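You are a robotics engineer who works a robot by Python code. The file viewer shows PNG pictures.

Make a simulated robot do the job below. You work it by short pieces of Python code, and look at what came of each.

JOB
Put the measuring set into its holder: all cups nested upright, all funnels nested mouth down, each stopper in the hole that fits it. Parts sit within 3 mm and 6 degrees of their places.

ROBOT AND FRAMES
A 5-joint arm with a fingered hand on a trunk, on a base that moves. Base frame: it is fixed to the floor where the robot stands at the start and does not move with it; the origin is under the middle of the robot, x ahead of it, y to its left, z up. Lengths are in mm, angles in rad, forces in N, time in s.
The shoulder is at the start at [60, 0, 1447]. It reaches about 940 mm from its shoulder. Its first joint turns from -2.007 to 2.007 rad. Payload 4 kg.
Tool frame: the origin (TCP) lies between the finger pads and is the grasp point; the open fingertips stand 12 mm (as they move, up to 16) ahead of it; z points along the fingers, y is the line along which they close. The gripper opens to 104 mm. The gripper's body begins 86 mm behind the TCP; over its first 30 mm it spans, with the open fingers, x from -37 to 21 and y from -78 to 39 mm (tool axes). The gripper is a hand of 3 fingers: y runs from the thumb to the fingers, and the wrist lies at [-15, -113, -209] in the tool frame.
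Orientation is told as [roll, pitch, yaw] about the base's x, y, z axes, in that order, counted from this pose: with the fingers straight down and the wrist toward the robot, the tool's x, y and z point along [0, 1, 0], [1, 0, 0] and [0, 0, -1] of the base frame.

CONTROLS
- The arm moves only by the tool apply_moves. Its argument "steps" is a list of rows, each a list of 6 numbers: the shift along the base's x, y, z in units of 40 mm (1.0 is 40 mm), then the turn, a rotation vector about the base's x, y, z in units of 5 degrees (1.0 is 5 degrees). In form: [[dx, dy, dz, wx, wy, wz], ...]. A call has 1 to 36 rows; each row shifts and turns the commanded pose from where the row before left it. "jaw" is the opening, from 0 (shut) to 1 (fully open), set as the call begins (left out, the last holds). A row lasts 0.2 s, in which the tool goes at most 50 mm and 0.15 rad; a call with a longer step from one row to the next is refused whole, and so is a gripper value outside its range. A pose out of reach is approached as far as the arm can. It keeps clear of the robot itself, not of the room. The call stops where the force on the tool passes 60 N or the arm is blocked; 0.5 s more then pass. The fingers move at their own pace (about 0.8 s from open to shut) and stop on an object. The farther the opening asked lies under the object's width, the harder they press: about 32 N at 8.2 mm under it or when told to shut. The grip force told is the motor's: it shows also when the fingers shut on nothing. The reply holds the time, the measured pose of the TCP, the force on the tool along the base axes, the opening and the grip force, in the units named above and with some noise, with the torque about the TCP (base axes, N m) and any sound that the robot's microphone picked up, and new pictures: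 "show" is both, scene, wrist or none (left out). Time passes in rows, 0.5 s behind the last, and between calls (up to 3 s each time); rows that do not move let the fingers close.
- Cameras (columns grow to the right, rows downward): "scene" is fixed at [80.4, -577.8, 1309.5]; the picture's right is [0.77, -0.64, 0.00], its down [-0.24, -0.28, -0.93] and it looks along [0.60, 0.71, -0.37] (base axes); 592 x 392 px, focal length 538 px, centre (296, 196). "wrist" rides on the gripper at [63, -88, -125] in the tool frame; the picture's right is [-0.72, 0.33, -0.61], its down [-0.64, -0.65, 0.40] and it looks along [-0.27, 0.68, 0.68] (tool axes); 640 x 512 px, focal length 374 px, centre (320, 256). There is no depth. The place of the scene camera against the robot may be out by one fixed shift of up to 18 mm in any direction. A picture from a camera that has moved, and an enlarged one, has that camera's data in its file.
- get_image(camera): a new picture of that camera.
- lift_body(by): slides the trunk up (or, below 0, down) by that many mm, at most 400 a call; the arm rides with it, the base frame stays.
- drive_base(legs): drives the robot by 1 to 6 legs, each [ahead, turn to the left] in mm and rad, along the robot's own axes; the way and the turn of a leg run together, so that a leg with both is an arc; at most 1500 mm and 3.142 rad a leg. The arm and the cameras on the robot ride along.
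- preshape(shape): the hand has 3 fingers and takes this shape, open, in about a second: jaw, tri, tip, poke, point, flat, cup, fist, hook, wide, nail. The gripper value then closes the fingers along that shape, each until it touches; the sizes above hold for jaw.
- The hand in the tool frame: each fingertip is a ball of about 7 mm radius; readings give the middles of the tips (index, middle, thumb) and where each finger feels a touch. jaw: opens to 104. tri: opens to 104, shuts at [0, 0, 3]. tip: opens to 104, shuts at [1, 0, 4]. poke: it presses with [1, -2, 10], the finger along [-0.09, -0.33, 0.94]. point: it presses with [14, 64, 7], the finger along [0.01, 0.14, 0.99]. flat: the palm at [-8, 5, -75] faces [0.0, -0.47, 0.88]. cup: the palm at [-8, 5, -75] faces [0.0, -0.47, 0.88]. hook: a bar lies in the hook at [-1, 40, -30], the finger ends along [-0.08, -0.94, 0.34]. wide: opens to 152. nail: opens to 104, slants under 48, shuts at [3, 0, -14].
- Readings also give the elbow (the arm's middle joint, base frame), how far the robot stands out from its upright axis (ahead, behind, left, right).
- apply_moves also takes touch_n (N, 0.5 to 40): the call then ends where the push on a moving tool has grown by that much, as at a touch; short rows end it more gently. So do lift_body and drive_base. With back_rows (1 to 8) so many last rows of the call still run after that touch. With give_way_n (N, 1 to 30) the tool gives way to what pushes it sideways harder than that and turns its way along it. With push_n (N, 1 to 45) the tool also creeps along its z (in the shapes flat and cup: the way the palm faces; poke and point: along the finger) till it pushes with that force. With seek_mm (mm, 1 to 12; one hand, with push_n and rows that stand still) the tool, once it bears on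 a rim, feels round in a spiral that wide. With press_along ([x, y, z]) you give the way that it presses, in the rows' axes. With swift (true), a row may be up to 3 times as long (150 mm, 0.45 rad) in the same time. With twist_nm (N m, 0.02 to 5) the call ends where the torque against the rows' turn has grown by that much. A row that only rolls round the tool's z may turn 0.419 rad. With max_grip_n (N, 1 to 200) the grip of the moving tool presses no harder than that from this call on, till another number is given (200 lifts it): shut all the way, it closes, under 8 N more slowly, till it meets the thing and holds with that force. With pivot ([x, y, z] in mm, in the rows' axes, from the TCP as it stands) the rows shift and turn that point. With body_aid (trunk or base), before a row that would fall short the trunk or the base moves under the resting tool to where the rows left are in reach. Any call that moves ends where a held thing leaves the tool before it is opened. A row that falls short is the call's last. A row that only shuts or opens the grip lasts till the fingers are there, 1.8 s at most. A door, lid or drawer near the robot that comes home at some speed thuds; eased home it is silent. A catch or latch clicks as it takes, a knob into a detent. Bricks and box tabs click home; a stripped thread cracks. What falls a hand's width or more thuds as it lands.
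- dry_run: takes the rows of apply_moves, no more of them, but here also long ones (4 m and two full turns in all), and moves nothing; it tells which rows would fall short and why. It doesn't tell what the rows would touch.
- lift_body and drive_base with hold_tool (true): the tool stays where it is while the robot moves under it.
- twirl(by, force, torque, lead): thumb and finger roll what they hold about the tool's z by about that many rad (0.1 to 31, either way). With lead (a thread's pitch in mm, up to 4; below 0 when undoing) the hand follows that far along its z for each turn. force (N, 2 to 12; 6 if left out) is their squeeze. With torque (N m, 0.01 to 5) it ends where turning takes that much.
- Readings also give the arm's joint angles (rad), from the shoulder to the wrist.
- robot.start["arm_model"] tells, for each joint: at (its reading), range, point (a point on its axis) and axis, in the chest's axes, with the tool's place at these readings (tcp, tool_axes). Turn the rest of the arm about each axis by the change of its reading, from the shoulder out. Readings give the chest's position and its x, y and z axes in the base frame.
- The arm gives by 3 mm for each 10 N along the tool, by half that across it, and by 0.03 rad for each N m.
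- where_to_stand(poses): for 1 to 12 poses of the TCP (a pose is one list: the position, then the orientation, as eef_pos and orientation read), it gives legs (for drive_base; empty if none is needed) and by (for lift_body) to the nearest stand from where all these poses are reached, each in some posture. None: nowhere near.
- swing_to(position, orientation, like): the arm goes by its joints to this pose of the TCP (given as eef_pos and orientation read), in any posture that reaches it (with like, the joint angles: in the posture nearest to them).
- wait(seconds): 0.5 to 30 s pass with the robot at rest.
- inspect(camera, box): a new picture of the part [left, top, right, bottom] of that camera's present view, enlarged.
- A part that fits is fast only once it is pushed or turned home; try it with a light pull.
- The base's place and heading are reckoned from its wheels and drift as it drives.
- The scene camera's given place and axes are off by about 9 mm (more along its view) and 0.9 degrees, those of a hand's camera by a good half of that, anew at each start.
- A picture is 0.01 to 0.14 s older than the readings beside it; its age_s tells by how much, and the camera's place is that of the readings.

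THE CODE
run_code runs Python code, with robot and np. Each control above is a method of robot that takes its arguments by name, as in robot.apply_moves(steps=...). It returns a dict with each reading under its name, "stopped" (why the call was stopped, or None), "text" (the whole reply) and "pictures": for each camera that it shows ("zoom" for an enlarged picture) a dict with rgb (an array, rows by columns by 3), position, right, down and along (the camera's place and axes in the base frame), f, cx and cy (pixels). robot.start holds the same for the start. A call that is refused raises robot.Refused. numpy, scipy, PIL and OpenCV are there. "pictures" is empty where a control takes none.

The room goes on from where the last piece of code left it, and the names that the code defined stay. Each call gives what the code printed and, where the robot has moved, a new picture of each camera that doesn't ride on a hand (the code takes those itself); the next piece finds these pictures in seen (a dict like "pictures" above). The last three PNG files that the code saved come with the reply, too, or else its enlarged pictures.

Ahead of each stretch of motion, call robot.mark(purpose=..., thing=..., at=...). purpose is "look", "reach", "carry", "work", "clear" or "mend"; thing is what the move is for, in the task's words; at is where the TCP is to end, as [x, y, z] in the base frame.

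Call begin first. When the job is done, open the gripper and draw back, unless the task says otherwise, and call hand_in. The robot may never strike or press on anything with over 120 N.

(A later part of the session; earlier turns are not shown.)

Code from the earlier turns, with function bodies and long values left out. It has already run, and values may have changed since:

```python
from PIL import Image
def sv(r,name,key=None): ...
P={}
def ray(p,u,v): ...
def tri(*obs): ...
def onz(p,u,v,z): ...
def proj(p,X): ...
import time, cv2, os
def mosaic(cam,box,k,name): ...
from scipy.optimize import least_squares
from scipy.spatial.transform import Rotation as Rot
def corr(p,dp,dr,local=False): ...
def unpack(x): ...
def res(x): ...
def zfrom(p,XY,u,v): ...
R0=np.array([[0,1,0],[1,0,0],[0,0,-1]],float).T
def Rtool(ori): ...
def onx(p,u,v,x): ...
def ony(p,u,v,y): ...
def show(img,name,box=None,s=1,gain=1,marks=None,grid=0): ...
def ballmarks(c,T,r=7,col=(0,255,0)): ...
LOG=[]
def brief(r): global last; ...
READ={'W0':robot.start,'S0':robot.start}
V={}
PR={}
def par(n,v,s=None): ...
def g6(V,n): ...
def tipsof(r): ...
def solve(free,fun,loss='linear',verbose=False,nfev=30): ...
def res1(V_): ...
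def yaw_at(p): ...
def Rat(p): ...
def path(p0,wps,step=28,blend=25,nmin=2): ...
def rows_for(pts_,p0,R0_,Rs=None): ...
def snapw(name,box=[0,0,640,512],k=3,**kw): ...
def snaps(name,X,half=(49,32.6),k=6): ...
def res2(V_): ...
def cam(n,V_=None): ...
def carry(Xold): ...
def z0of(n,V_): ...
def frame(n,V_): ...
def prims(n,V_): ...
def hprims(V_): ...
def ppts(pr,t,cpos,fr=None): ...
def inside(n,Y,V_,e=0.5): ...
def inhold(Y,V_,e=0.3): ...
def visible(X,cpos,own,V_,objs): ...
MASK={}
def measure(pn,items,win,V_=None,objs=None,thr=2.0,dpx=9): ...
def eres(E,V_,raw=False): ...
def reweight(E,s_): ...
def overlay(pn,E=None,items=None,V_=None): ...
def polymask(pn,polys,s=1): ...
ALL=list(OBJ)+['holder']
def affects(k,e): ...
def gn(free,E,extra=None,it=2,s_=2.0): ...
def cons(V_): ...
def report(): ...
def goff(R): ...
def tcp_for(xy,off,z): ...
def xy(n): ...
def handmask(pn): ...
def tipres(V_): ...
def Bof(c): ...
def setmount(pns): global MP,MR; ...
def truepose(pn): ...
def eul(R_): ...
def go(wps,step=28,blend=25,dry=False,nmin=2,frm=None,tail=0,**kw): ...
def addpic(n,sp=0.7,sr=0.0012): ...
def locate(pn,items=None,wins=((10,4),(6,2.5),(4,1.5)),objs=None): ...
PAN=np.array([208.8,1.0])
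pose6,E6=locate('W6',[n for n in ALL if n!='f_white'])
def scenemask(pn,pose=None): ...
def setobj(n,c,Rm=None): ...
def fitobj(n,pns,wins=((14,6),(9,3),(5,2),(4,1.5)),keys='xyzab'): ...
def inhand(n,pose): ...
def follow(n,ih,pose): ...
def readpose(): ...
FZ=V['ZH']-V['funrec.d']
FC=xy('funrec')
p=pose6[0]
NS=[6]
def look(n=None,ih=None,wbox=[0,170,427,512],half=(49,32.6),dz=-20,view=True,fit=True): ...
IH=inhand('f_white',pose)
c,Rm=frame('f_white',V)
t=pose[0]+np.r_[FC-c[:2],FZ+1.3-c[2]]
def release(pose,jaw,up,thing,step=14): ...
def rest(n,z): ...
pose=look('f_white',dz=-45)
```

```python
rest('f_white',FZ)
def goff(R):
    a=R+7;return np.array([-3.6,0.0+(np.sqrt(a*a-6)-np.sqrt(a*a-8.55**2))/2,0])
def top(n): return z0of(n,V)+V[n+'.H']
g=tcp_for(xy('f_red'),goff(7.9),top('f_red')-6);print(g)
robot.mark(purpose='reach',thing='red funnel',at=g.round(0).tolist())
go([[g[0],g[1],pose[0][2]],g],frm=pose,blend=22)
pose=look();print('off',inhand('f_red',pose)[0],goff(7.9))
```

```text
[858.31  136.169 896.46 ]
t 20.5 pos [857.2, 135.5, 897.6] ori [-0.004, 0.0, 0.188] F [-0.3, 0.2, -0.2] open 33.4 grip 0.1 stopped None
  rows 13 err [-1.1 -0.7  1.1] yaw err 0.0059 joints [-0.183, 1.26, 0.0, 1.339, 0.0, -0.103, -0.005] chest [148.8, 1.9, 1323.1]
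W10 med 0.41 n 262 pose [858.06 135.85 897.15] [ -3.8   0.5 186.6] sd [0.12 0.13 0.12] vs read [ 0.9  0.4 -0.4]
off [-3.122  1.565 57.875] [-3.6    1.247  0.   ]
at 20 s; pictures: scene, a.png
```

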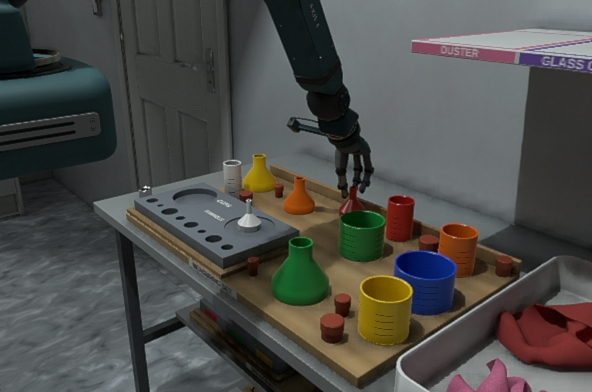

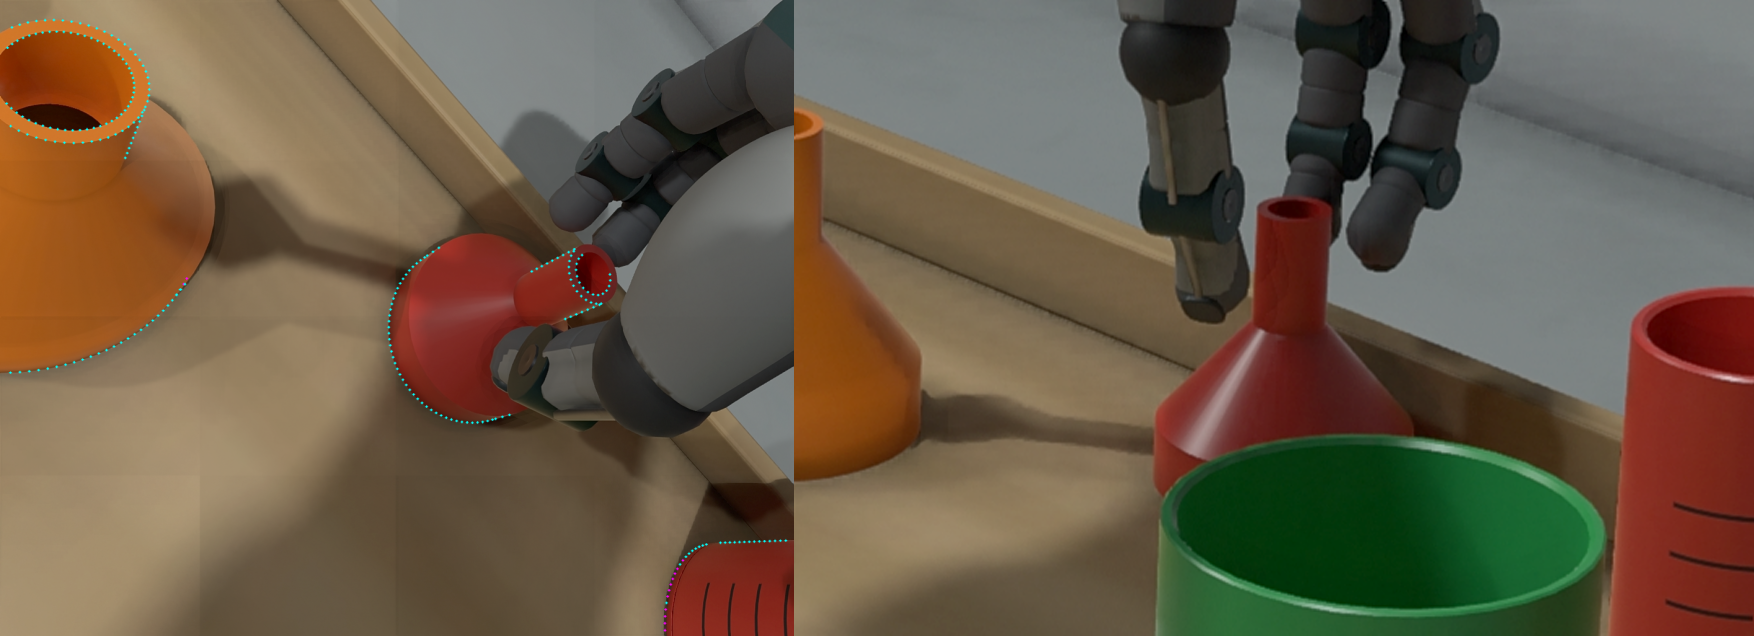

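```python
def close(n,force=6,**kw):
    r=brief(robot.apply_moves(steps=[[0]*6],jaw=0,max_grip_n=force));print(r['fingertips'],'touch',r.get('touch'))
    setobj(n,[*xy(n),z0of(n,V)+0.2]);ih=inhand(n,pose)
    p_=look(n,ih,**kw);return p_,inhand(n,p_)
pose,IH=close('f_red')
```

```text
t 22.2 pos [857.1, 135.4, 897.7] ori [-0.004, 0.0, 0.188] F [0.1, -0.1, 0.5] open 9.2 grip 4.1 stopped None
[[5.9, 7.7, 4.3], [-10.8, 11.8, 4.3], [-0.6, -12.9, 2.4]] touch [[2.5, 4.1, 4.4], [-8.6, 7.0, 3.6], [-0.5, -7.2, 3.6]]
W11 med 1.79 n 88 pose [858.1  135.82 899.15] [ -1.    0.7 184.2] sd [0.2  0.23 0.26] vs read [1.  0.4 1.4]
f_red base [858.43 132.66 840.07] tilt deg xy [ 1.59 -0.66] med 0.68 n [51, 19] sd [0.23 0.16 0.28 0.02 0.02]
in hand [-3.109 -0.208 59.081] [-0.017  0.024 -1.   ]
at 22 s; pictures: scene, a.png
```

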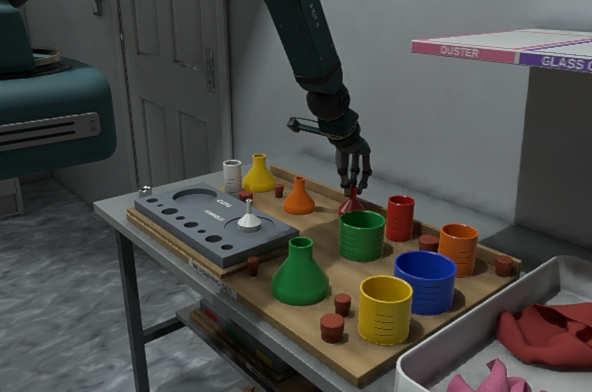

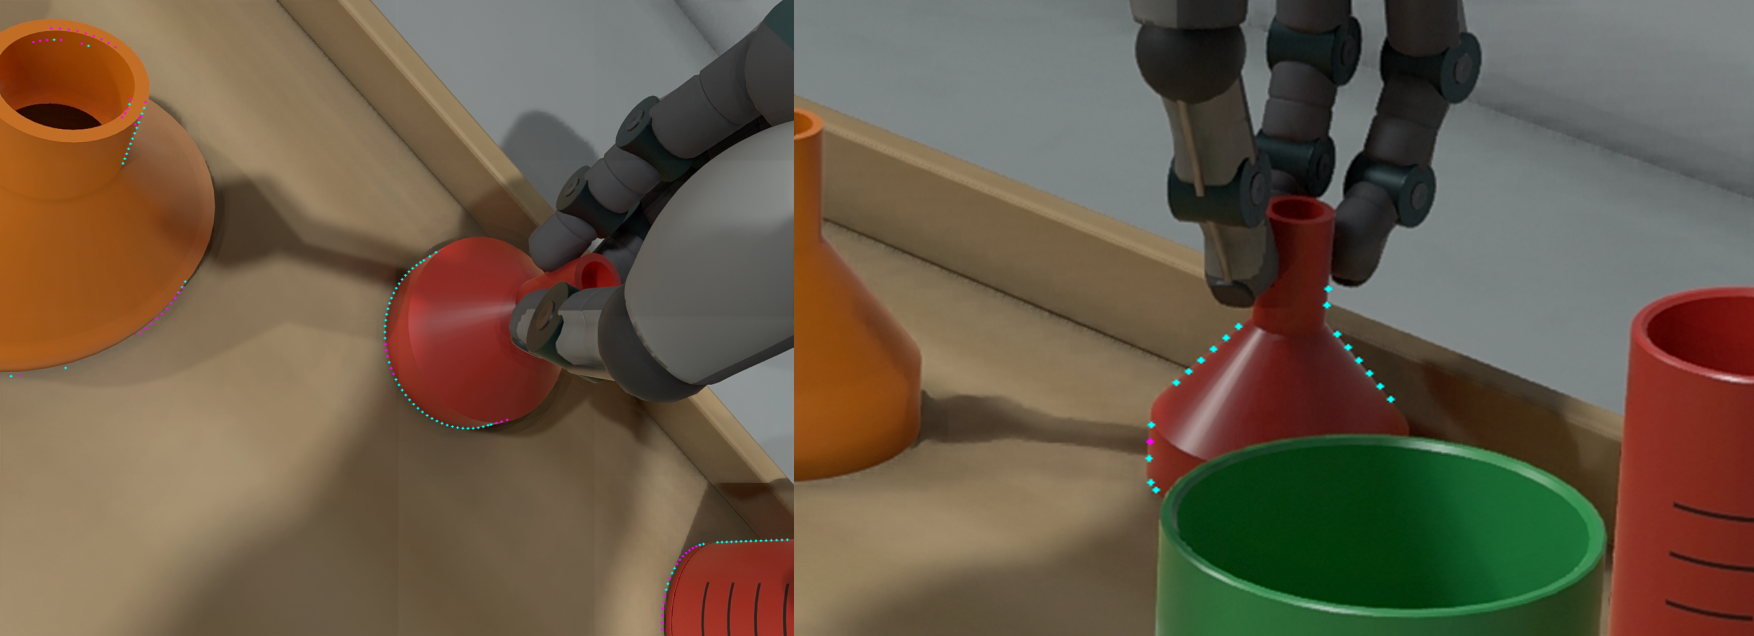

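```python
AXR=np.array([0.6019,0,-0.7986]);WR=np.array([-15.3,-113,-209.])
def Rat(p,pr=(0,0)):
    Rl=Rot.from_rotvec([0,pr[0],0]).as_matrix()@Rot.from_rotvec(AXR*pr[1]).as_matrix()@R0
    lat=-(Rl@WR)[1];d=np.array(p[:2])-PAN;yaw=np.arctan2(d[1],d[0])-np.arcsin(lat/np.linalg.norm(d))
    return Rot.from_rotvec([0,0,yaw]).as_matrix()@Rl
def pr_of(pose): return least_squares(lambda x:Rot.from_matrix(Rat(pose[0],x)@pose[1].T).as_rotvec(),[0,0]).x
def place_pose(ih,base):
    def f(x):
        R_=Rat(x[:3],x[3:]);return np.r_[x[:3]+R_@ih[0]-base,100*(R_@ih[1])[:2]]
    x=least_squares(f,np.r_[np.array(base)+[0,0,ih[0][2]],0,0]).x;return x[:3],x[3:]
PRED=[None]
def go(wps,step=28,blend=25,dry=False,nmin=2,frm=None,tail=0,pr=(0,0),span=(0,1),**kw):
    p0,Rc=readpose() if frm is None else frm
    pts_=path(p0,wps,step,blend,nmin);pr0=pr_of((p0,Rc));n=len(pts_);L=np.cumsum(np.linalg.norm(np.diff(np.vstack([p0,pts_]),axis=0),axis=1));L/=L[-1]
    w=np.clip((L-span[0])/(span[1]-span[0]),0,1);w=w*w*(3-2*w)
    Rs=[Rat(q_,pr0+(np.array(pr)-pr0)*w_) for q_,w_ in zip(pts_,w)]
    rows=rows_for(pts_,p0,Rat(p0,pr0),Rs)+[[0]*6]*tail
    if dry: print(robot.dry_run(steps=rows)['text'][:300]);return
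    r=brief(robot.apply_moves(steps=rows,**kw));LOG[-1].update(rows=rows,target=np.array(wps[-1]),p0=p0,Rc=Rc)
    PRED[0]=None if r['stopped'] else (np.array(wps[-1],float),Rs[-1])
    print('  rows',len(rows),'err',(np.array(r['eef_pos'])-wps[-1]).round(1),'rot err',(Rot.from_matrix(Rtool(r['orientation'])@Rs[-1].T).as_rotvec()*1e3).round(1),'joints',r['joint angles'],'chest',r['chest position'])
    return r
def initpic(pn,pose):
    for i in range(6):V[f'{pn}_{i}']=0.
    c=cam(pn);dp=pose[0]+pose[1]@MP-c['position'];dr=Rot.from_matrix(pose[1]@MR@Bof(c).T).as_rotvec()
    for i in range(3):
        V[f'{pn}_{i}']=float(dp[i]);V[f'{pn}_{i+3}']=float(dr[i]);PR[f'{pn}_{i}']=(float(dp[i])*.6,0.7);PR[f'{pn}_{i+3}']=(float(dr[i])*.6,0.0012)
def locate(pn,items=None,wins=((22,10),(14,6),(8,3),(5,2),(4,1.5)),objs=None,init=None):
    r=READ[pn];initpic(pn,init or (np.array(r['eef_pos']),Rtool(r['orientation'])));handmask(pn)
    for win,s_ in wins:
        E_=measure(pn,items or ALL,win,objs=objs);m,sd=gn([f'{pn}_{i}' for i in range(6)],E_,None,2,s_)
    p_,R_=truepose(pn);print(pn,'med',round(m,2),'n',sum(len(e['t']) for e in E_),'pose',p_.round(2),(eul(R_)*1e3).round(1),'vs read',(p_-READ[pn]['eef_pos']).round(1))
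    return (p_,R_),E_
pose,E_=locate('W11',[k for k in ALL if k!='f_red'],init=truepose('W10'));E_=fitobj('f_red',['W11','S11h']);IH=inhand('f_red',pose);print(IH)
t,pr=place_pose(IH,[*xy('f_white'),889]);print(t,pr,eul(Rat(t,pr)))
p=pose[0];zc=p[2]+92
go([[p[0],p[1],zc],[t[0],t[1],zc],t],blend=[45,12],frm=pose,pr=pr,dry=True)
```

```text
W11 med 0.26 n 169 pose [857.93 135.76 897.08] [ -3.9   0.8 186. ] vs read [ 0.8  0.4 -0.6]
f_red base [857.84 132.72 839.99] tilt deg xy [ 0.51 -2.05] med 0.48 n [53, 19] sd [0.19 0.12 0.26 0.01 0.01]
(array([-2.743, -0.605, 57.107]), array([-0.041,  0.001, -0.999]))
[621.993 178.682 945.949] [-0.002 -0.068] [-0.041 -0.001  0.431]
every row is in reach
fingertips at the last pose, as now bent (base frame): [[628.0, 188.0, 942.0], [638.0, 175.0, 943.0], [611.0, 174.0, 943.0]]
at 22 s; pictures: scene
```

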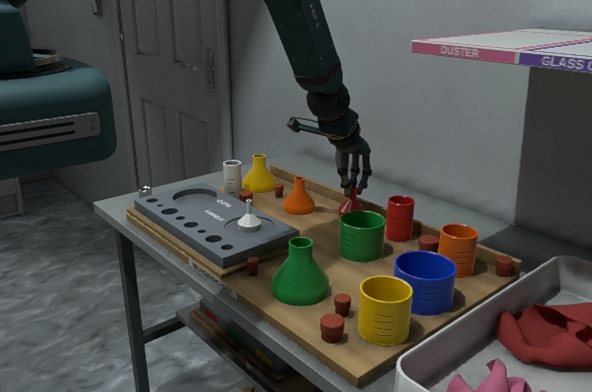

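```python
IH=(IH[0],np.array([-0.035,0.015,-0.9993]))
t,pr=place_pose(IH,[*xy('f_white'),889])
robot.mark(purpose='carry',thing='red funnel',at=(t-[0,0,23.5]).round(0).tolist())
go([[p[0],p[1],zc],[t[0],t[1],zc],t],blend=[55,12],frm=pose,pr=pr,span=(0.1,0.8))
def look(n=None,ih=None,wbox=[0,170,427,512],half=(49,32.6),dz=-20,view=True,fit=True,skip=()):
    NS[0]+=1;w,s_=f'W{NS[0]}',f'S{NS[0]}h'
    snapw(w,wbox);snaps(s_,np.array(last['eef_pos'])+[0,0,dz],half)
    if ih is not None: follow(n,ih,readpose())
    pose,E_=locate(w,[k for k in ALL if k!=n and k not in skip]);scenemask(s_,pose)
    if n and fit:
        if ih is not None: follow(n,ih,pose)
        E_=E_+fitobj(n,[w,s_],wins=((24,10),(14,6),(9,3),(5,2),(4,1.5)));print('in hand',*[a.round(3) for a in inhand(n,pose)])
    global EL;EL=E_
    if view:
        a=overlay(w,E_);a=show(a,None,s=0.56);b=overlay(s_,E_);b=show(b,None,s=a.shape[0]/b.shape[0]);hh=min(a.shape[0],b.shape[0])
        Image.fromarray(np.hstack([a[:hh],b[:hh]])).save('a.png')
    return pose
pose=look('f_red',IH,dz=-35,skip=['f_white']);print('target',xy('f_white'))
```

```text
t 25.7 pos [621.0, 177.4, 946.0] ori [-0.033, -0.018, 0.422] F [-0.8, -0.6, -0.4] open 7.3 grip 4.2 stopped None
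  rows 15 err [-0.5 -0.7  0. ] rot err [ 3.1 -1.9  0.7] joints [-0.377, 0.894, 0.0, 2.229, 0.0, -0.646, -0.054] chest [148.9, 2.0, 1323.1]
W12 med 0.26 n 461 pose [621.37 177.87 945.13] [-33.7 -17.7 419.9] vs read [ 0.4  0.5 -0.9]
f_red base [623.77 175.13 887.17] tilt deg xy [-0.39 -2.77] med 0.45 n [53, 44] sd [0.15 0.11 0.17 0.01 0.01]
in hand [-1.527  0.045 58.051] [-0.075 -0.008 -0.997]
target [623.634 173.858]
at 26 s; pictures: scene, a.png
```

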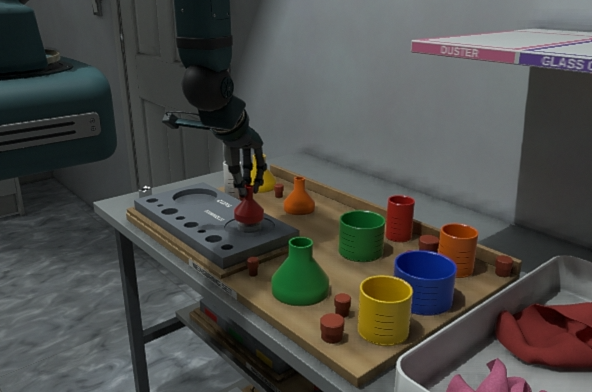

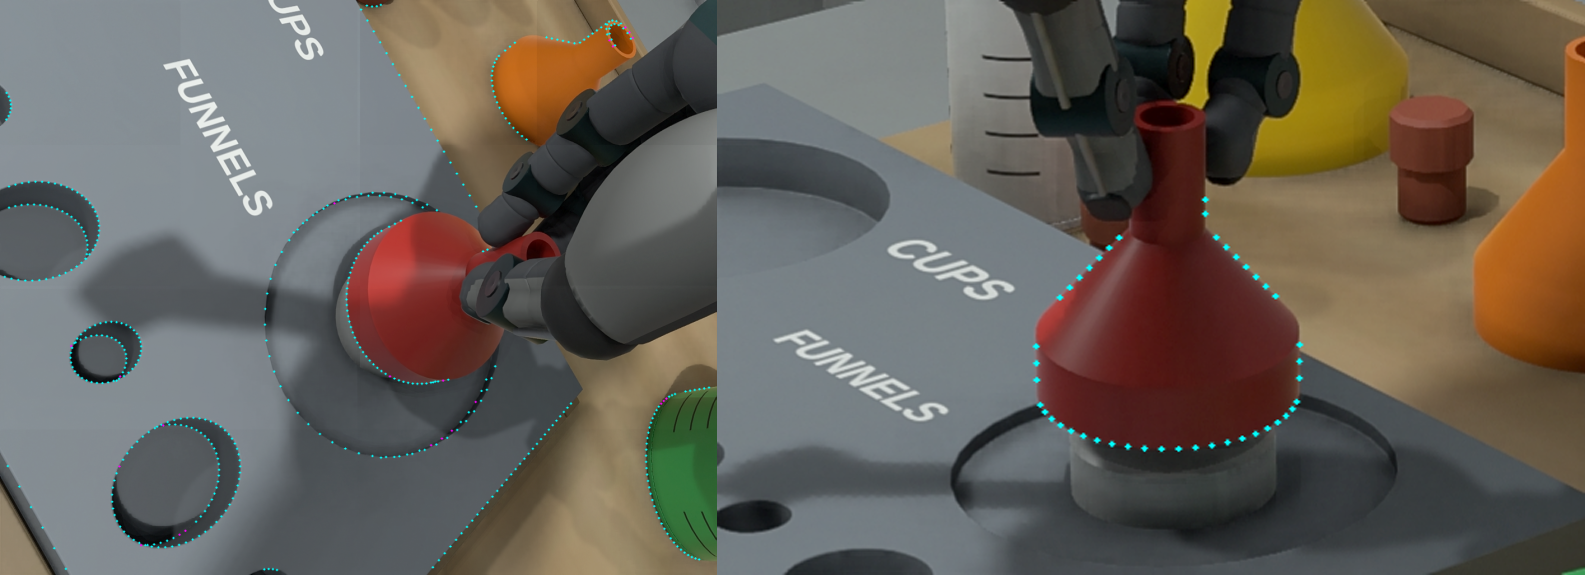

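```python
def unmask(pn):
    hsv=cv2.cvtColor(P[pn]['rgb'],cv2.COLOR_RGB2HSV);m=(hsv[...,1]>125)&((hsv[...,0]<76)|(hsv[...,0]>104))&(hsv[...,2]>22)
    m=cv2.morphologyEx(m.astype(np.uint8),cv2.MORPH_OPEN,np.ones((3,3),np.uint8));m=cv2.dilate(m,np.ones((5,5),np.uint8))>0
    MASK[pn]=MASK[pn]&~m
def fitobj(n,pns,wins=((14,6),(9,3),(5,2),(4,1.5)),keys='xyzab'):
    for pn in pns:
        if pn in MASK and not P[pn].get('um'):unmask(pn);P[pn]['um']=1
    for win,s_ in wins:
        E_=sum([measure(pn,[n],win,dpx=6) for pn in pns],[]);m,sd=gn([f'{n}.{k}' for k in keys],E_,None,2,s_)
    c,Rm=frame(n,V);print(n,'base',c.round(2),'tilt deg xy',np.degrees(Rm[:2,2]).round(2),'med',round(m,2),'n',[sum(len(e['t']) for e in E_ if e['pn']==pn) for pn in pns],'sd',np.array([sd[f'{n}.{k}'] for k in keys]).round(2))
    return E_
E_=fitobj('f_red',['W12','S12h'],wins=((14,6),(9,3),(7,3),(5,2),(4,1.5)));print(inhand('f_red',pose))
a=show(overlay('W12',E_),None,box=[550,300,1100,750],s=1.6);b=show(overlay('S12h',E_),None,box=[180,40,450,340],s=2.4)
Image.fromarray(np.hstack([a,b])).save('a.png')
```

```text
f_red base [623.64 175.11 887.44] tilt deg xy [-0.02 -2.81] med 0.5 n [120, 112] sd [0.1  0.08 0.09 0.   0.  ]
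(array([-1.498, -0.071, 57.776]), array([-0.078, -0.003, -0.997]))
at 26 s; pictures: a.png
```

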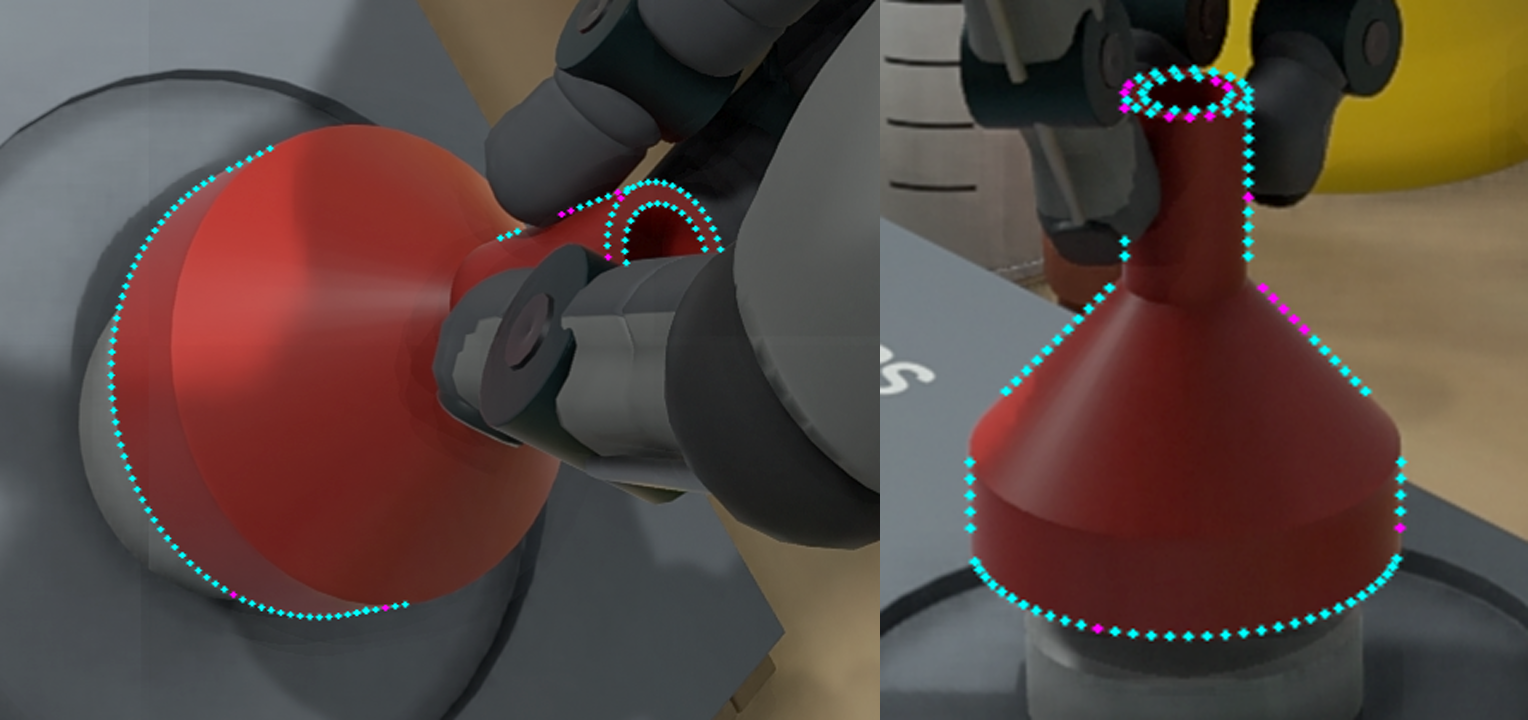

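```python
IH=inhand('f_red',pose);t,pr=place_pose(IH,[*((xy('f_white')+FC)/2),FZ+0.3]);print(t,pr)
go([t],step=5,frm=pose,pr=pr,span=(0,0.7),touch_n=3)
pose=look('f_red',IH,dz=-30,skip=['f_white']);print('target',FC,FZ)
```

```text
[621.127 179.24  923.135] [-0.001 -0.13 ]
t 27.5 pos [622.1, 181.3, 922.9] ori [-0.078, 0.003, 0.491] F [0.2, 0.1, -0.3] open 7.3 grip 3.9 stopped None
  rows 7 err [ 1.   2.1 -0.2] rot err [0.2 0.5 2.5] joints [-0.387, 0.958, 0.0, 2.176, 0.0, -0.639, -0.129] chest [148.8, 2.0, 1323.0]
W13 med 0.26 n 462 pose [622.64 180.71 923.24] [-77.6   3.8 489.6] vs read [ 0.5 -0.6  0.3]
f_red base [625.11 175.   865.82] tilt deg xy [0.19 0.22] med 0.36 n [121, 104] sd [0.09 0.07 0.09 0.   0.  ]
in hand [-1.727 -0.284 57.727] [-0.076  0.001 -0.997]
target [623.875 173.78 ] 865.3535726861506
at 28 s; pictures: scene, a.png
```

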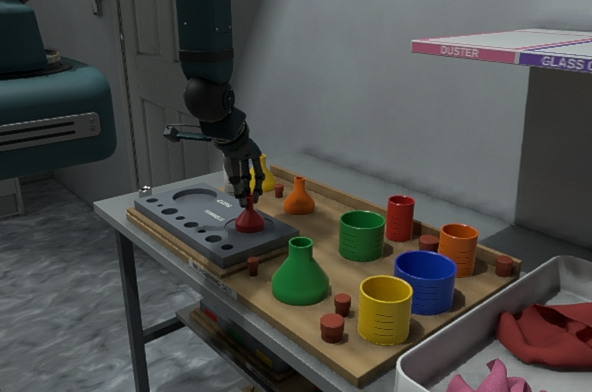

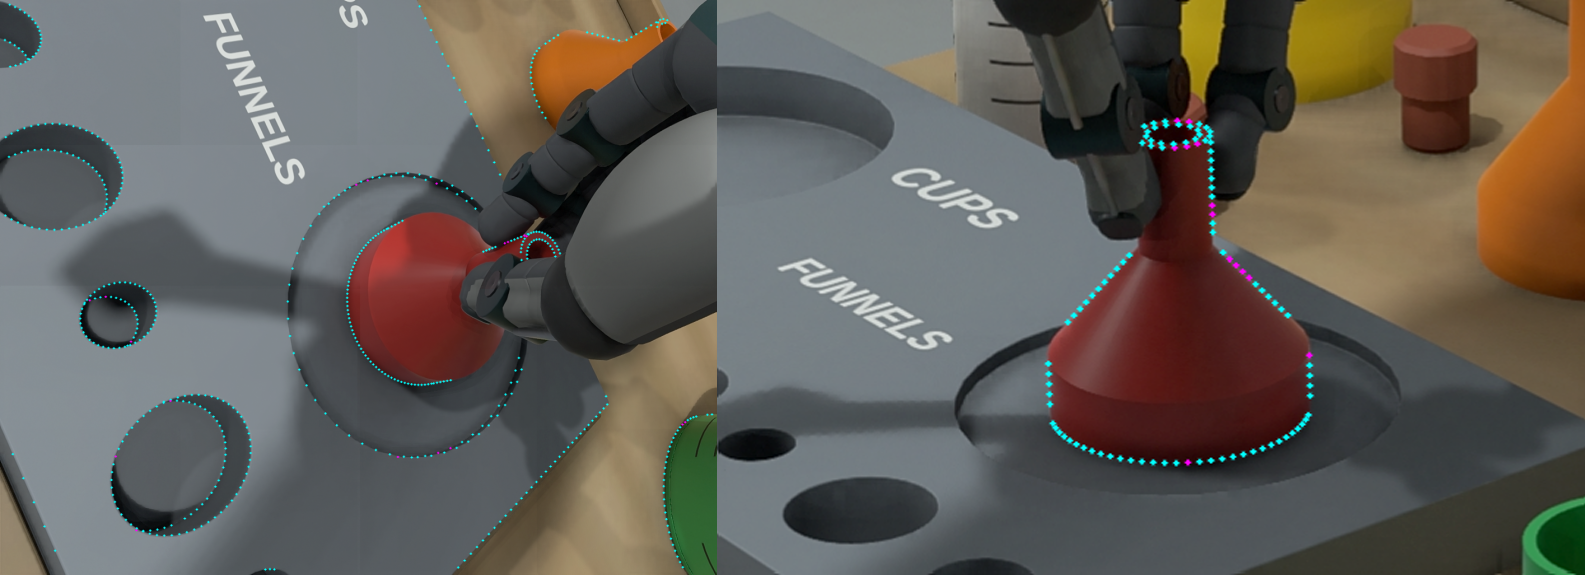

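```python
def nudge(pose,d,n=2,**kw):
    t=pose[0]+np.array(d,float);return go([t],step=100,nmin=n,frm=pose,pr=pr_of(pose),**kw)
IH=inhand('f_red',pose);c,Rm=frame('f_red',V)
nudge(pose,np.r_[FC-c[:2],FZ-c[2]])
pose=look('f_red',IH,dz=-30,skip=['f_white']);print('target',FC,FZ)
```

```text
t 28.2 pos [620.2, 180.7, 922.9] ori [-0.078, 0.003, 0.491] F [0.5, -0.6, 0.6] open 7.3 grip 4.4 stopped None
  rows 2 err [-1.2  1.2  0.1] rot err [ 0.2 -0.8  3. ] joints [-0.386, 0.958, 0.0, 2.185, 0.0, -0.646, -0.129] chest [148.8, 2.0, 1323.1]
W14 med 0.26 n 481 pose [620.06 179.42 922.84] [-77.5   4.3 489.4] vs read [-0.1 -1.3 -0.1]
f_red base [622.64 173.97 865.41] tilt deg xy [ 0.09 -0.07] med 0.38 n [119, 104] sd [0.09 0.08 0.09 0.   0.  ]
in hand [-1.558 -0.035 57.724] [-0.079 -0.003 -0.997]
target [623.875 173.78 ] 865.3535726861506
at 28 s; pictures: scene, a.png
```

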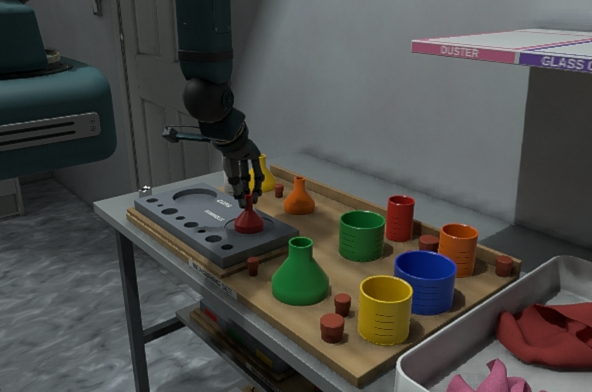

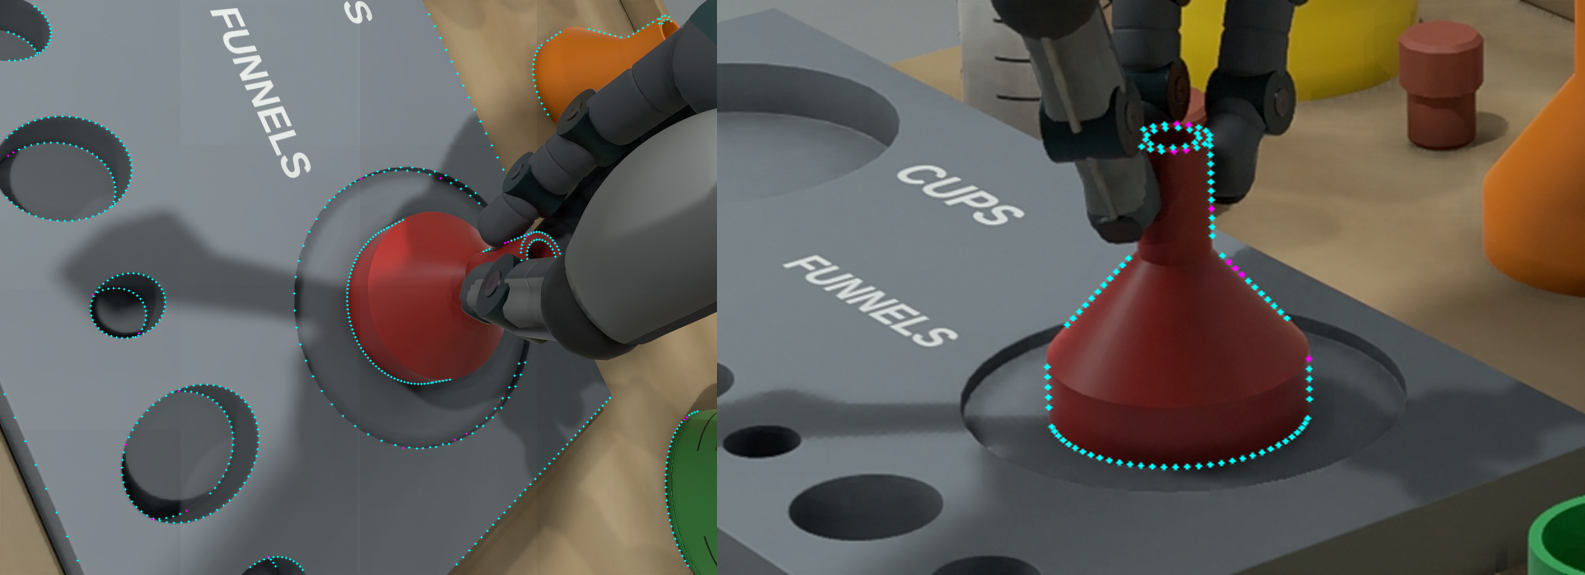

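```python
AM=robot.start['arm_model'];JI=[0,1,3,5,6]
def FK(q,chest):
    p=np.array(AM['tcp'],float);R_=np.array(AM['tool_axes'],float).T
    for j in JI[::-1]:
        Rj=Rot.from_rotvec(np.array(AM['axis'][j])/np.linalg.norm(AM['axis'][j])*(q[j]-AM['at'][j])).as_matrix();o_=np.array(AM['point'][j]);p=o_+Rj@(p-o_);R_=Rj@R_
    return p+chest,R_
CH=np.array([148.8,1.9,1323.1])
def IK(pose,q0,w=200):
    def f(x):
        q=np.array(q0,float);q[JI]=x;p,R_=FK(q,CH);return np.r_[p-pose[0],w*Rot.from_matrix(R_@pose[1].T).as_rotvec()]
    o_=least_squares(f,np.array(q0)[JI]);return o_.x,o_.fun
prev=None
for i in range(4,15):
    pn=f'W{i}';r=READ[pn];p,R_=FK(r['joint angles'],CH);tp=truepose(pn)
    print(pn,'FK-true',(p-tp[0]).round(2),'FK-read',(p-r['eef_pos']).round(2),'q',np.array(r['joint angles'])[JI],'q true-read',((IK(tp,r['joint angles'])[0]-np.array(r['joint angles'])[JI])*1e3).round(1))
cp,cR=truepose('W4');started=False
for L_ in LOG:
    if L_['t']<=8.3:continue
    rows=L_.get('rows')
    if rows is None: rows=[[0,0,28/40,0,0,0]] if abs(L_['t']-17.4)<.1 else []
    for r_ in rows:
        cp=cp+np.array(r_[:3])*40;cR=Rot.from_rotvec(np.array(r_[3:])*np.radians(5)).as_matrix()@cR
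    q,fu=IK((cp,cR),L_['joint angles'])
    print(L_['t'],'read-cmd pos',(np.array(L_['eef_pos'])-cp).round(1),'rot',(Rot.from_matrix(Rtool(L_['orientation'])@cR.T).as_rotvec()*1e3).round(1),'dq',((np.array(L_['joint angles'])[JI]-q)*1e3).round(1),'res',fu.round(1))
```

```text
W4 FK-true [-0.44  0.84  0.35] FK-read [-0.8  -0.3   0.23] q [-0.176  1.026  1.899 -0.433  0.003] q true-read [ 1.5  1.2 -1.4 -0.  -1.1]
W5 FK-true [-0.45  0.88 -0.  ] FK-read [-0.49  1.42 -0.17] q [-0.176  1.119  1.836 -0.463  0.003] q true-read [ 1.6  0.1 -1.3  1.7 -1.3]
W6 FK-true [-0.13  0.9  -0.04] FK-read [-0.09  1.46 -0.16] q [-0.176  1.119  1.836 -0.464  0.003] q true-read [ 1.5 -0.3 -0.3  1.6 -1.1]
W7 FK-true [-0.58  0.74 -0.15] FK-read [-1.25  0.57  0.12] q [-0.365  0.969  2.18  -0.649  0.   ] q true-read [ 1.7 -0.1  0.  -1.1 -2. ]
W8 FK-true [ 0.09  0.98 -0.19] FK-read [ 0.7   1.17 -0.57] q [-0.365  0.988  2.166 -0.656  0.   ] q true-read [ 1.7 -0.9  1.4  0.1 -1.8]
W9 FK-true [-0.56  1.34 -0.33] FK-read [-1.11  2.5  -1.14] q [-0.367  0.904  2.213 -0.62   0.   ] q true-read [ 3.  -1.2  0.3  1.2 -1.4]
W10 FK-true [0.03 1.26 0.57] FK-read [0.89 1.61 0.12] q [-0.183  1.26   1.339 -0.103 -0.005] q true-read [ 1.8  1.  -0.2 -0.2 -1.7]
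W11 FK-true [0.09 1.34 0.54] FK-read [ 0.92  1.7  -0.08] q [-0.183  1.26   1.34  -0.105 -0.005] q true-read [ 1.9  0.9 -0.8  1.7 -1.5]
W12 FK-true [-0.19  1.33  0.09] FK-read [ 0.18  1.8  -0.79] q [-0.377  0.894  2.229 -0.646 -0.054] q true-read [ 2.6 -0.1  0.6  0.2 -2.4]
W13 FK-true [0.37 1.13 0.12] FK-read [0.9  0.54 0.46] q [-0.387  0.958  2.176 -0.639 -0.129] q true-read [ 1.8 -0.2  1.8 -0.8 -1.4]
W14 FK-true [-0.22  0.64 -0.05] FK-read [-0.36 -0.64 -0.11] q [-0.386  0.958  2.185 -0.646 -0.129] q true-read [ 1.3 -0.   0.5 -1.1 -1.6]
9.7 read-cmd pos [ 0.2  0.3 -0.4] rot [ 2.7 -3.6  0. ] dq [-3.   2.3  0.8 -7.2  3.9] res [-0.   0.   0.  -0.1 -0.  -0. ]
11.4 read-cmd pos [ 0.   0.3 -0.3] rot [ 3.  -5.6  0. ] dq [-3.   2.3  0.8 -8.2  3.9] res [-0.   0.   0.  -0.1 -0.  -0. ]
14.3 read-cmd pos [ 1.  -0.3 -0.2] rot [ 3.   0.1 -0.1] dq [-0.6  0.3  0.3 -0.7  4. ] res [ 0.  -0.  -0.   0.1  0.   0.1]
15.4 read-cmd pos [-0.3 -1.2  0.6] rot [ 2.2  1.6 -0.2] dq [ 0.5  0.  -1.1  1.7  3. ] res [ 0.  -0.1 -0.   0.2  0.1  0.1]
17.4 read-cmd pos [ 0.4 -2.  -0.3] rot [ 1.7  0.3 -1.2] dq [-1.5  4.7 -0.5 -4.5  3. ] res [ 0.  -0.1 -0.   0.2  0.1  0.1]
20.5 read-cmd pos [-1.3 -1.5 -0. ] rot [-1.2 -0.2  4.2] dq [-0.4 -1.   2.  -1.  -2.2] res [ 0.  -0.1 -0.   0.3  0.1  0.2]
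22.2 read-cmd pos [-1.4 -1.6  0.1] rot [-1.2 -0.2  4.2] dq [-0.4 -1.   3.  -3.  -2.2] res [ 0.  -0.1 -0.   0.3  0.1  0.2]
25.7 read-cmd pos [-1.  -2.  -0.5] rot [ 2.1 -1.4  3.3] dq [-0.5  4.5  1.7 -8.6  0.1] res [ 0.  -0.1 -0.   0.2  0.1  0.2]
27.5 read-cmd pos [ 0.3  0.6 -1.6] rot [ 1.3 -0.9  3.5] dq [-1.4  4.6 -6.   0.1  0.1] res [ 0.  -0.1 -0.   0.3  0.1  0.2]
28.2 read-cmd pos [-0.4  1.2 -1.2] rot [ 1.3 -0.9  5. ] dq [-1.9  3.7 -1.1 -1.9  0.1] res [ 0.  -0.1 -0.   0.3  0.1  0.2]
at 28 s; pictures: none, as the robot has not moved
```

```python
CMD=[pose[0]+np.array([0.4,-0.35,0.6]),Rat(pose[0],(0.0,-0.13))]
def startpose(pose,dist):
    k=0.55 if dist<8 else (0.35 if dist<40 else 0.15)
    p=CMD[0]+k*(pose[0]-CMD[0]);pr=pr_of(CMD);pr=pr+k*(pr_of(pose)-pr);return p,pr
def go(wps,step=28,blend=25,dry=False,nmin=2,frm=None,tail=0,head=0,pr=(0,0),span=(0,1),**kw):
    frm=frm or readpose();wps=[np.array(w,float) for w in wps]
    p0,pr0=startpose(frm,np.linalg.norm(wps[-1]-frm[0]))
    if pr is None: pr=pr0
    pts_=path(p0,wps,step,blend,nmin);L=np.cumsum(np.linalg.norm(np.diff(np.vstack([p0,pts_]),axis=0),axis=1));L/=L[-1]
    w=np.clip((L-span[0])/(span[1]-span[0]),0,1);w=w*w*(3-2*w)
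    Rs=[Rat(q_,pr0+(np.array(pr)-pr0)*w_) for q_,w_ in zip(pts_,w)]
    rows=[[0]*6]*head+rows_for(pts_,p0,Rat(p0,pr0),Rs)+[[0]*6]*tail
    if dry: print(robot.dry_run(steps=rows)['text'][:200]);return pts_
    r=brief(robot.apply_moves(steps=rows,**kw));LOG[-1].update(rows=rows,target=wps[-1])
    if r['stopped']: CMD[:]=readpose();print(r['text'][:400])
    else:
        c=CMD[0]+(wps[-1]-p0);c=c+0.2*(wps[-1]-c);prc=pr_of(CMD)+np.array(pr)-pr0;prc=prc+0.2*(np.array(pr)-prc);CMD[:]=[c,Rat(c,prc)]
    print('  rows',len(rows),'err',(np.array(r['eef_pos'])-wps[-1]).round(1),'rot err',(Rot.from_matrix(Rtool(r['orientation'])@Rs[-1].T).as_rotvec()*1e3).round(1),'chest z',r['chest position'][2],r.get('sound',''))
    return r
def release(pose,jaw,up,thing,step=14,**kw):
    t=pose[0]+[0,0,up];robot.mark(purpose='clear',thing=thing,at=t.round(0).tolist())
    return go([t],step=step,frm=pose,head=1,jaw=jaw,pr=None,**kw)
release(pose,0.39,28,'red funnel');rest('f_red',FZ)
pose=look('f_red',dz=-45,skip=['f_white']);print('target',FC,FZ);rest('f_red',FZ)
Image.open('a.png').save('b.png')
g=tcp_for(xy('f_orange'),goff(11.4),top('f_orange')-6);print(g)
robot.mark(purpose='reach',thing='orange funnel',at=g.round(0).tolist())
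go([[g[0],g[1],pose[0][2]],g],frm=pose,blend=22)
pose=look(skip=['f_white']);print('off',inhand('f_orange',pose)[0],goff(11.4))
```

```text
t 30.5 pos [619.7, 179.2, 950.8] ori [-0.078, 0.003, 0.491] F [0.7, 0.2, -0.3] open 39.7 grip 0.1 stopped None
  rows 4 err [-0.4 -0.2 -0. ] rot err [ 0.9 -0.9  1.2] chest z 1323.0 
W15 med 0.25 n 501 pose [619.75 179.32 951.54] [-78.    3.2 489.3] vs read [0.1 0.1 0.7]
f_red base [622.47 173.63 865.34] tilt deg xy [0.11 0.08] med 0.35 n [153, 118] sd [0.09 0.08 0.09 0.   0.  ]
in hand [ 0.446 -0.002 86.433] [-0.078 -0.001 -0.997]
target [623.875 173.78 ] 865.3535726861506
[793.801 232.612 904.105]
t 33.2 pos [794.1, 231.3, 904.0] ori [-0.002, -0.001, 0.354] F [-0.3, 0.1, 0.5] open 39.7 grip 0.0 stopped None
  rows 11 err [ 0.3 -1.3 -0.1] rot err [-1.5 -1.6  1.3] chest z 1323.1 
W16 med 0.27 n 219 pose [794.37 231.76 903.71] [ -1.2  -1.5 354.5] vs read [ 0.3  0.5 -0.3]
off [-2.532  0.633 64.427] [-3.6    0.972  0.   ]
at 33 s; pictures: scene, b.png, a.png
```

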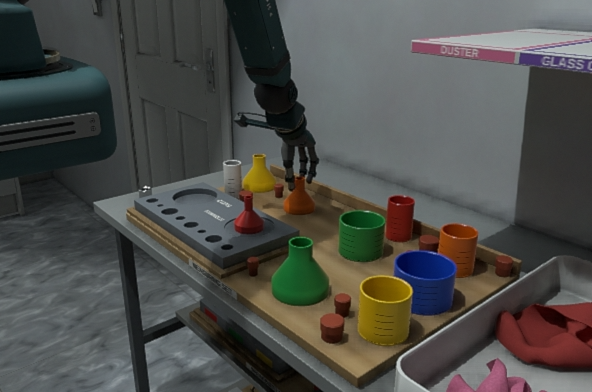

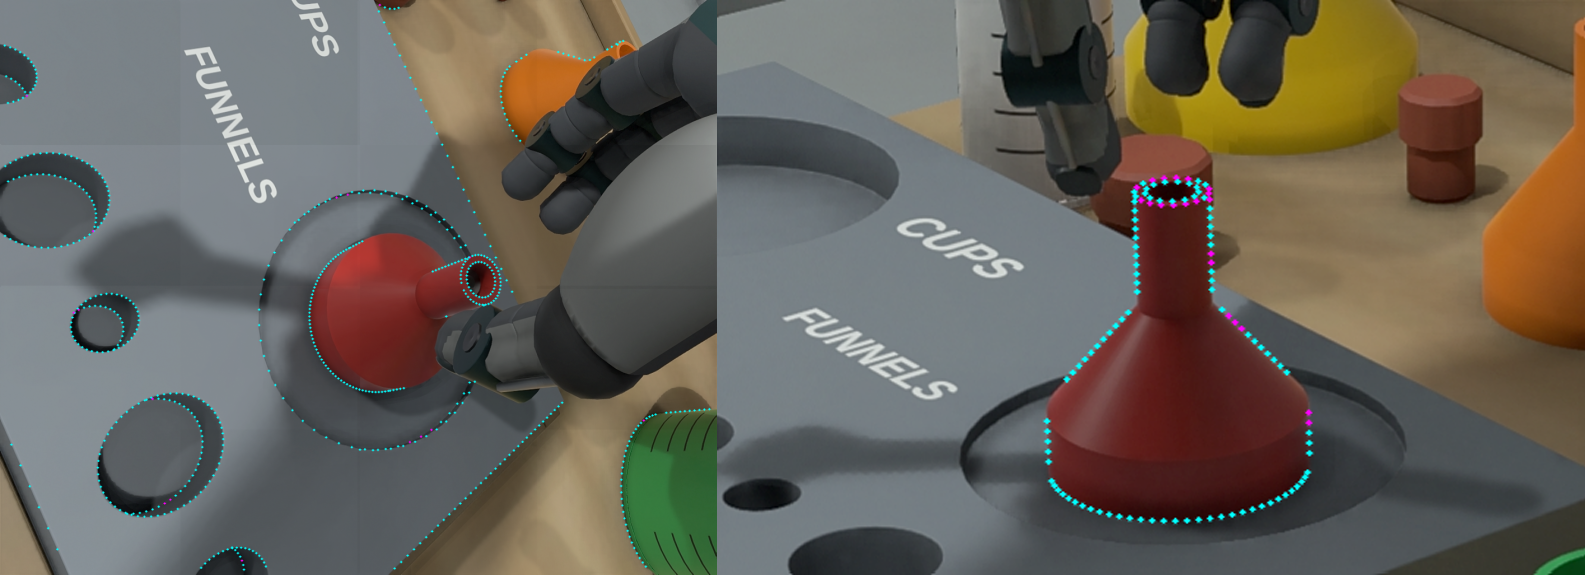

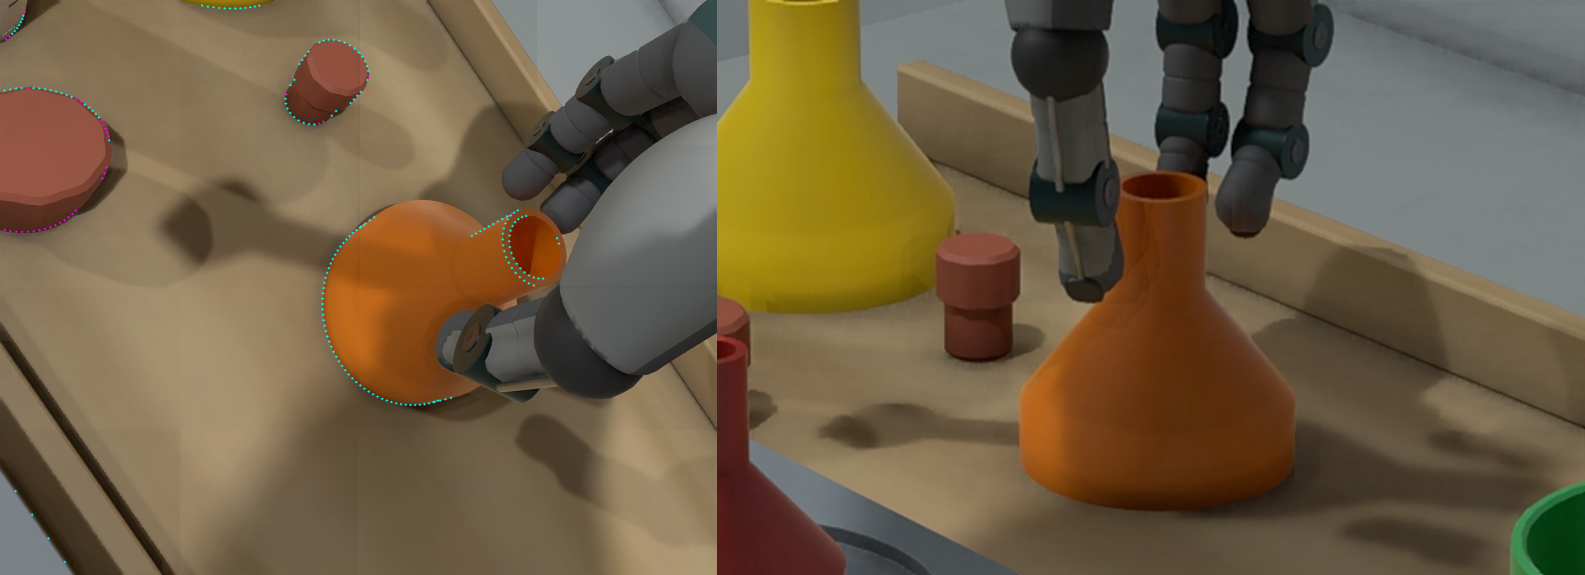

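```python
def close(n,force=8,want=None,dz=0,skip=(),**kw):
    off=inhand(n,pose)[0];d=np.zeros(3)
    if want is not None: d=pose[1]@np.r_[off[:2]-np.array(want[:2]),0]
    d[2]=dz
    if np.linalg.norm(d)>0.7: r=go([pose[0]+d],step=100,nmin=1,frm=pose,pr=None,tail=1,jaw=0,max_grip_n=force)
    else: r=brief(robot.apply_moves(steps=[[0]*6],jaw=0,max_grip_n=force))
    print(r['fingertips'],'touch',r.get('touch'))
    setobj(n,[*xy(n),z0of(n,V)+0.2]);ih=inhand(n,(pose[0]+d,pose[1]))
    p_=look(n,ih,skip=list(skip)+HID,**kw);return p_,inhand(n,p_)
HID=['f_white']
pose,IH=close('f_orange',8,want=(-4.6,0.5))
```

```text
t 34.1 pos [793.5, 233.4, 904.6] ori [0.0, -0.001, 0.355] F [-0.3, -0.3, -0.4] open 20.8 grip 0.0 stopped None
  rows 2 err [-0.3 -0.3  0.9] rot err [ 1.1  0.2 -1. ] chest z 1323.1 
[[6.1, 17.4, 4.0], [-11.0, 17.9, 3.4], [-0.9, -18.0, 3.5]] touch None
W17 med 0.68 n 121 pose [793.51 233.96 903.76] [  0.5  -1.4 355.4] vs read [ 0.   0.6 -0.8]
f_orange base [794.95 229.44 839.11] tilt deg xy [0.12 0.07] med 0.25 n [160, 110] sd [0.09 0.07 0.1  0.   0.  ]
in hand [-4.762 -0.314 64.648] [ 0.001  0.004 -1.   ]
at 34 s; pictures: scene, a.png
```

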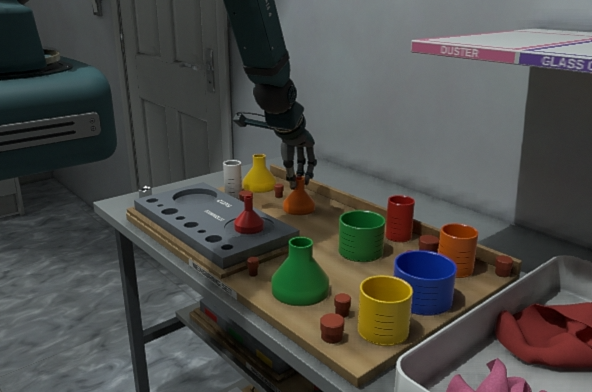

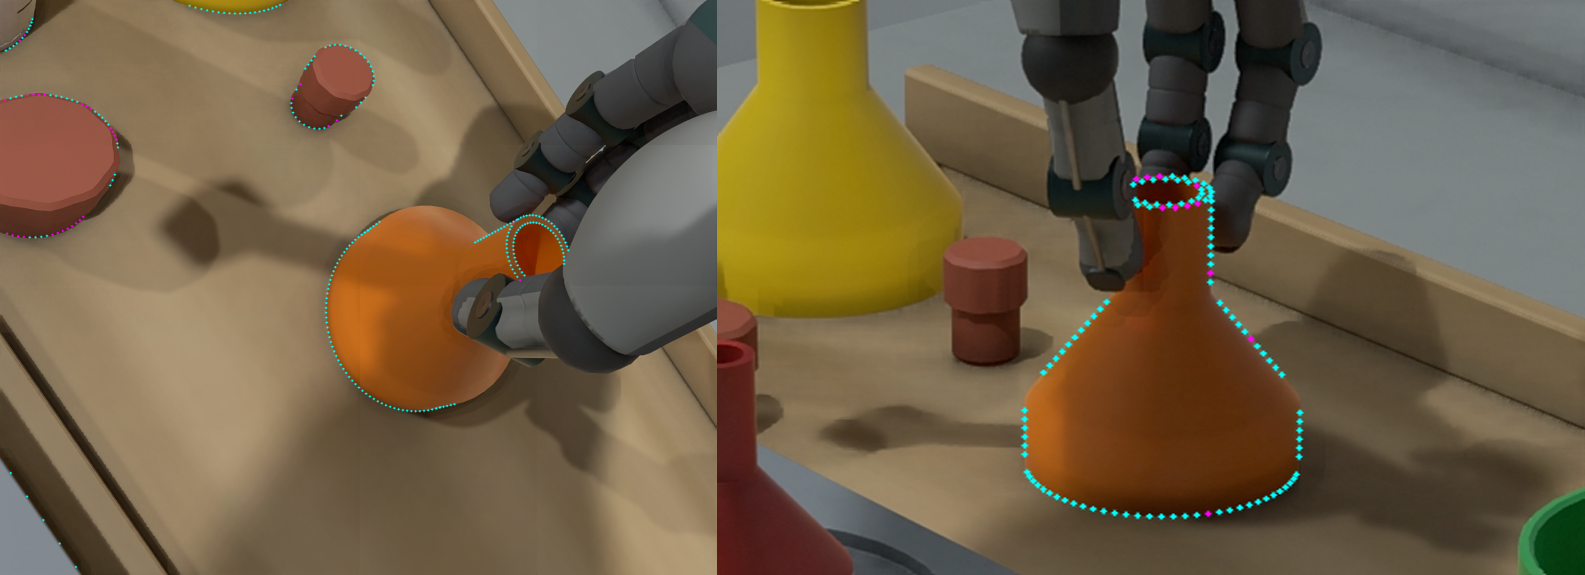

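```python
def funnel_hover(n,inner,blend=(50,12),via=None,extra=0):
    global IH,pose
    zb=top(inner)-V[n+'.hc']+4.5
    t,pr=place_pose(IH,[*((xy(inner)+FC)/2),zb]);p=pose[0];zc=top(inner)+IH[0][2]+9+extra
    robot.mark(purpose='carry',thing=n[2:]+' funnel',at=(t-[0,0,zb-FZ]).round(0).tolist())
    wps=[[p[0],p[1],zc]]+([] if via is None else [[*via,zc]])+[[t[0],t[1],zc],t]
    r=go(wps,blend=list(blend),frm=pose,pr=pr,span=(0.1,0.8),head=1);print(r.get('touch'))
    pose=look(n,IH,dz=-35,skip=HID+[inner],half=(49,40));print('inner',xy(inner),'centre',FC)
funnel_hover('f_orange','f_red',blend=(35,12))
```

```text
t 37.5 pos [621.6, 179.9, 951.6] ori [0.004, -0.004, 0.372] F [-1.0, -0.3, -0.1] open 15.2 grip 5.6 stopped None
  rows 15 err [ 0.1  1.8 -1.6] rot err [3.  0.9 2. ] chest z 1323.1 
[[2.5, 8.7, 3.7], [-10.0, 10.7, 3.8], [-1.2, -10.3, 3.1]]
W18 med 0.27 n 384 pose [622.16 179.4  951.97] [  3.5  -3.6 369. ] vs read [ 0.6 -0.5  0.4]
f_orange base [621.92 176.47 887.44] tilt deg xy [ 2.08 -2.09] med 0.35 n [154, 132] sd [0.08 0.07 0.08 0.   0.  ]
in hand [-2.867 -1.517 64.519] [-0.044  0.024 -0.999]
inner [622.469 173.633] centre [623.875 173.78 ]
at 38 s; pictures: scene, a.png
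```

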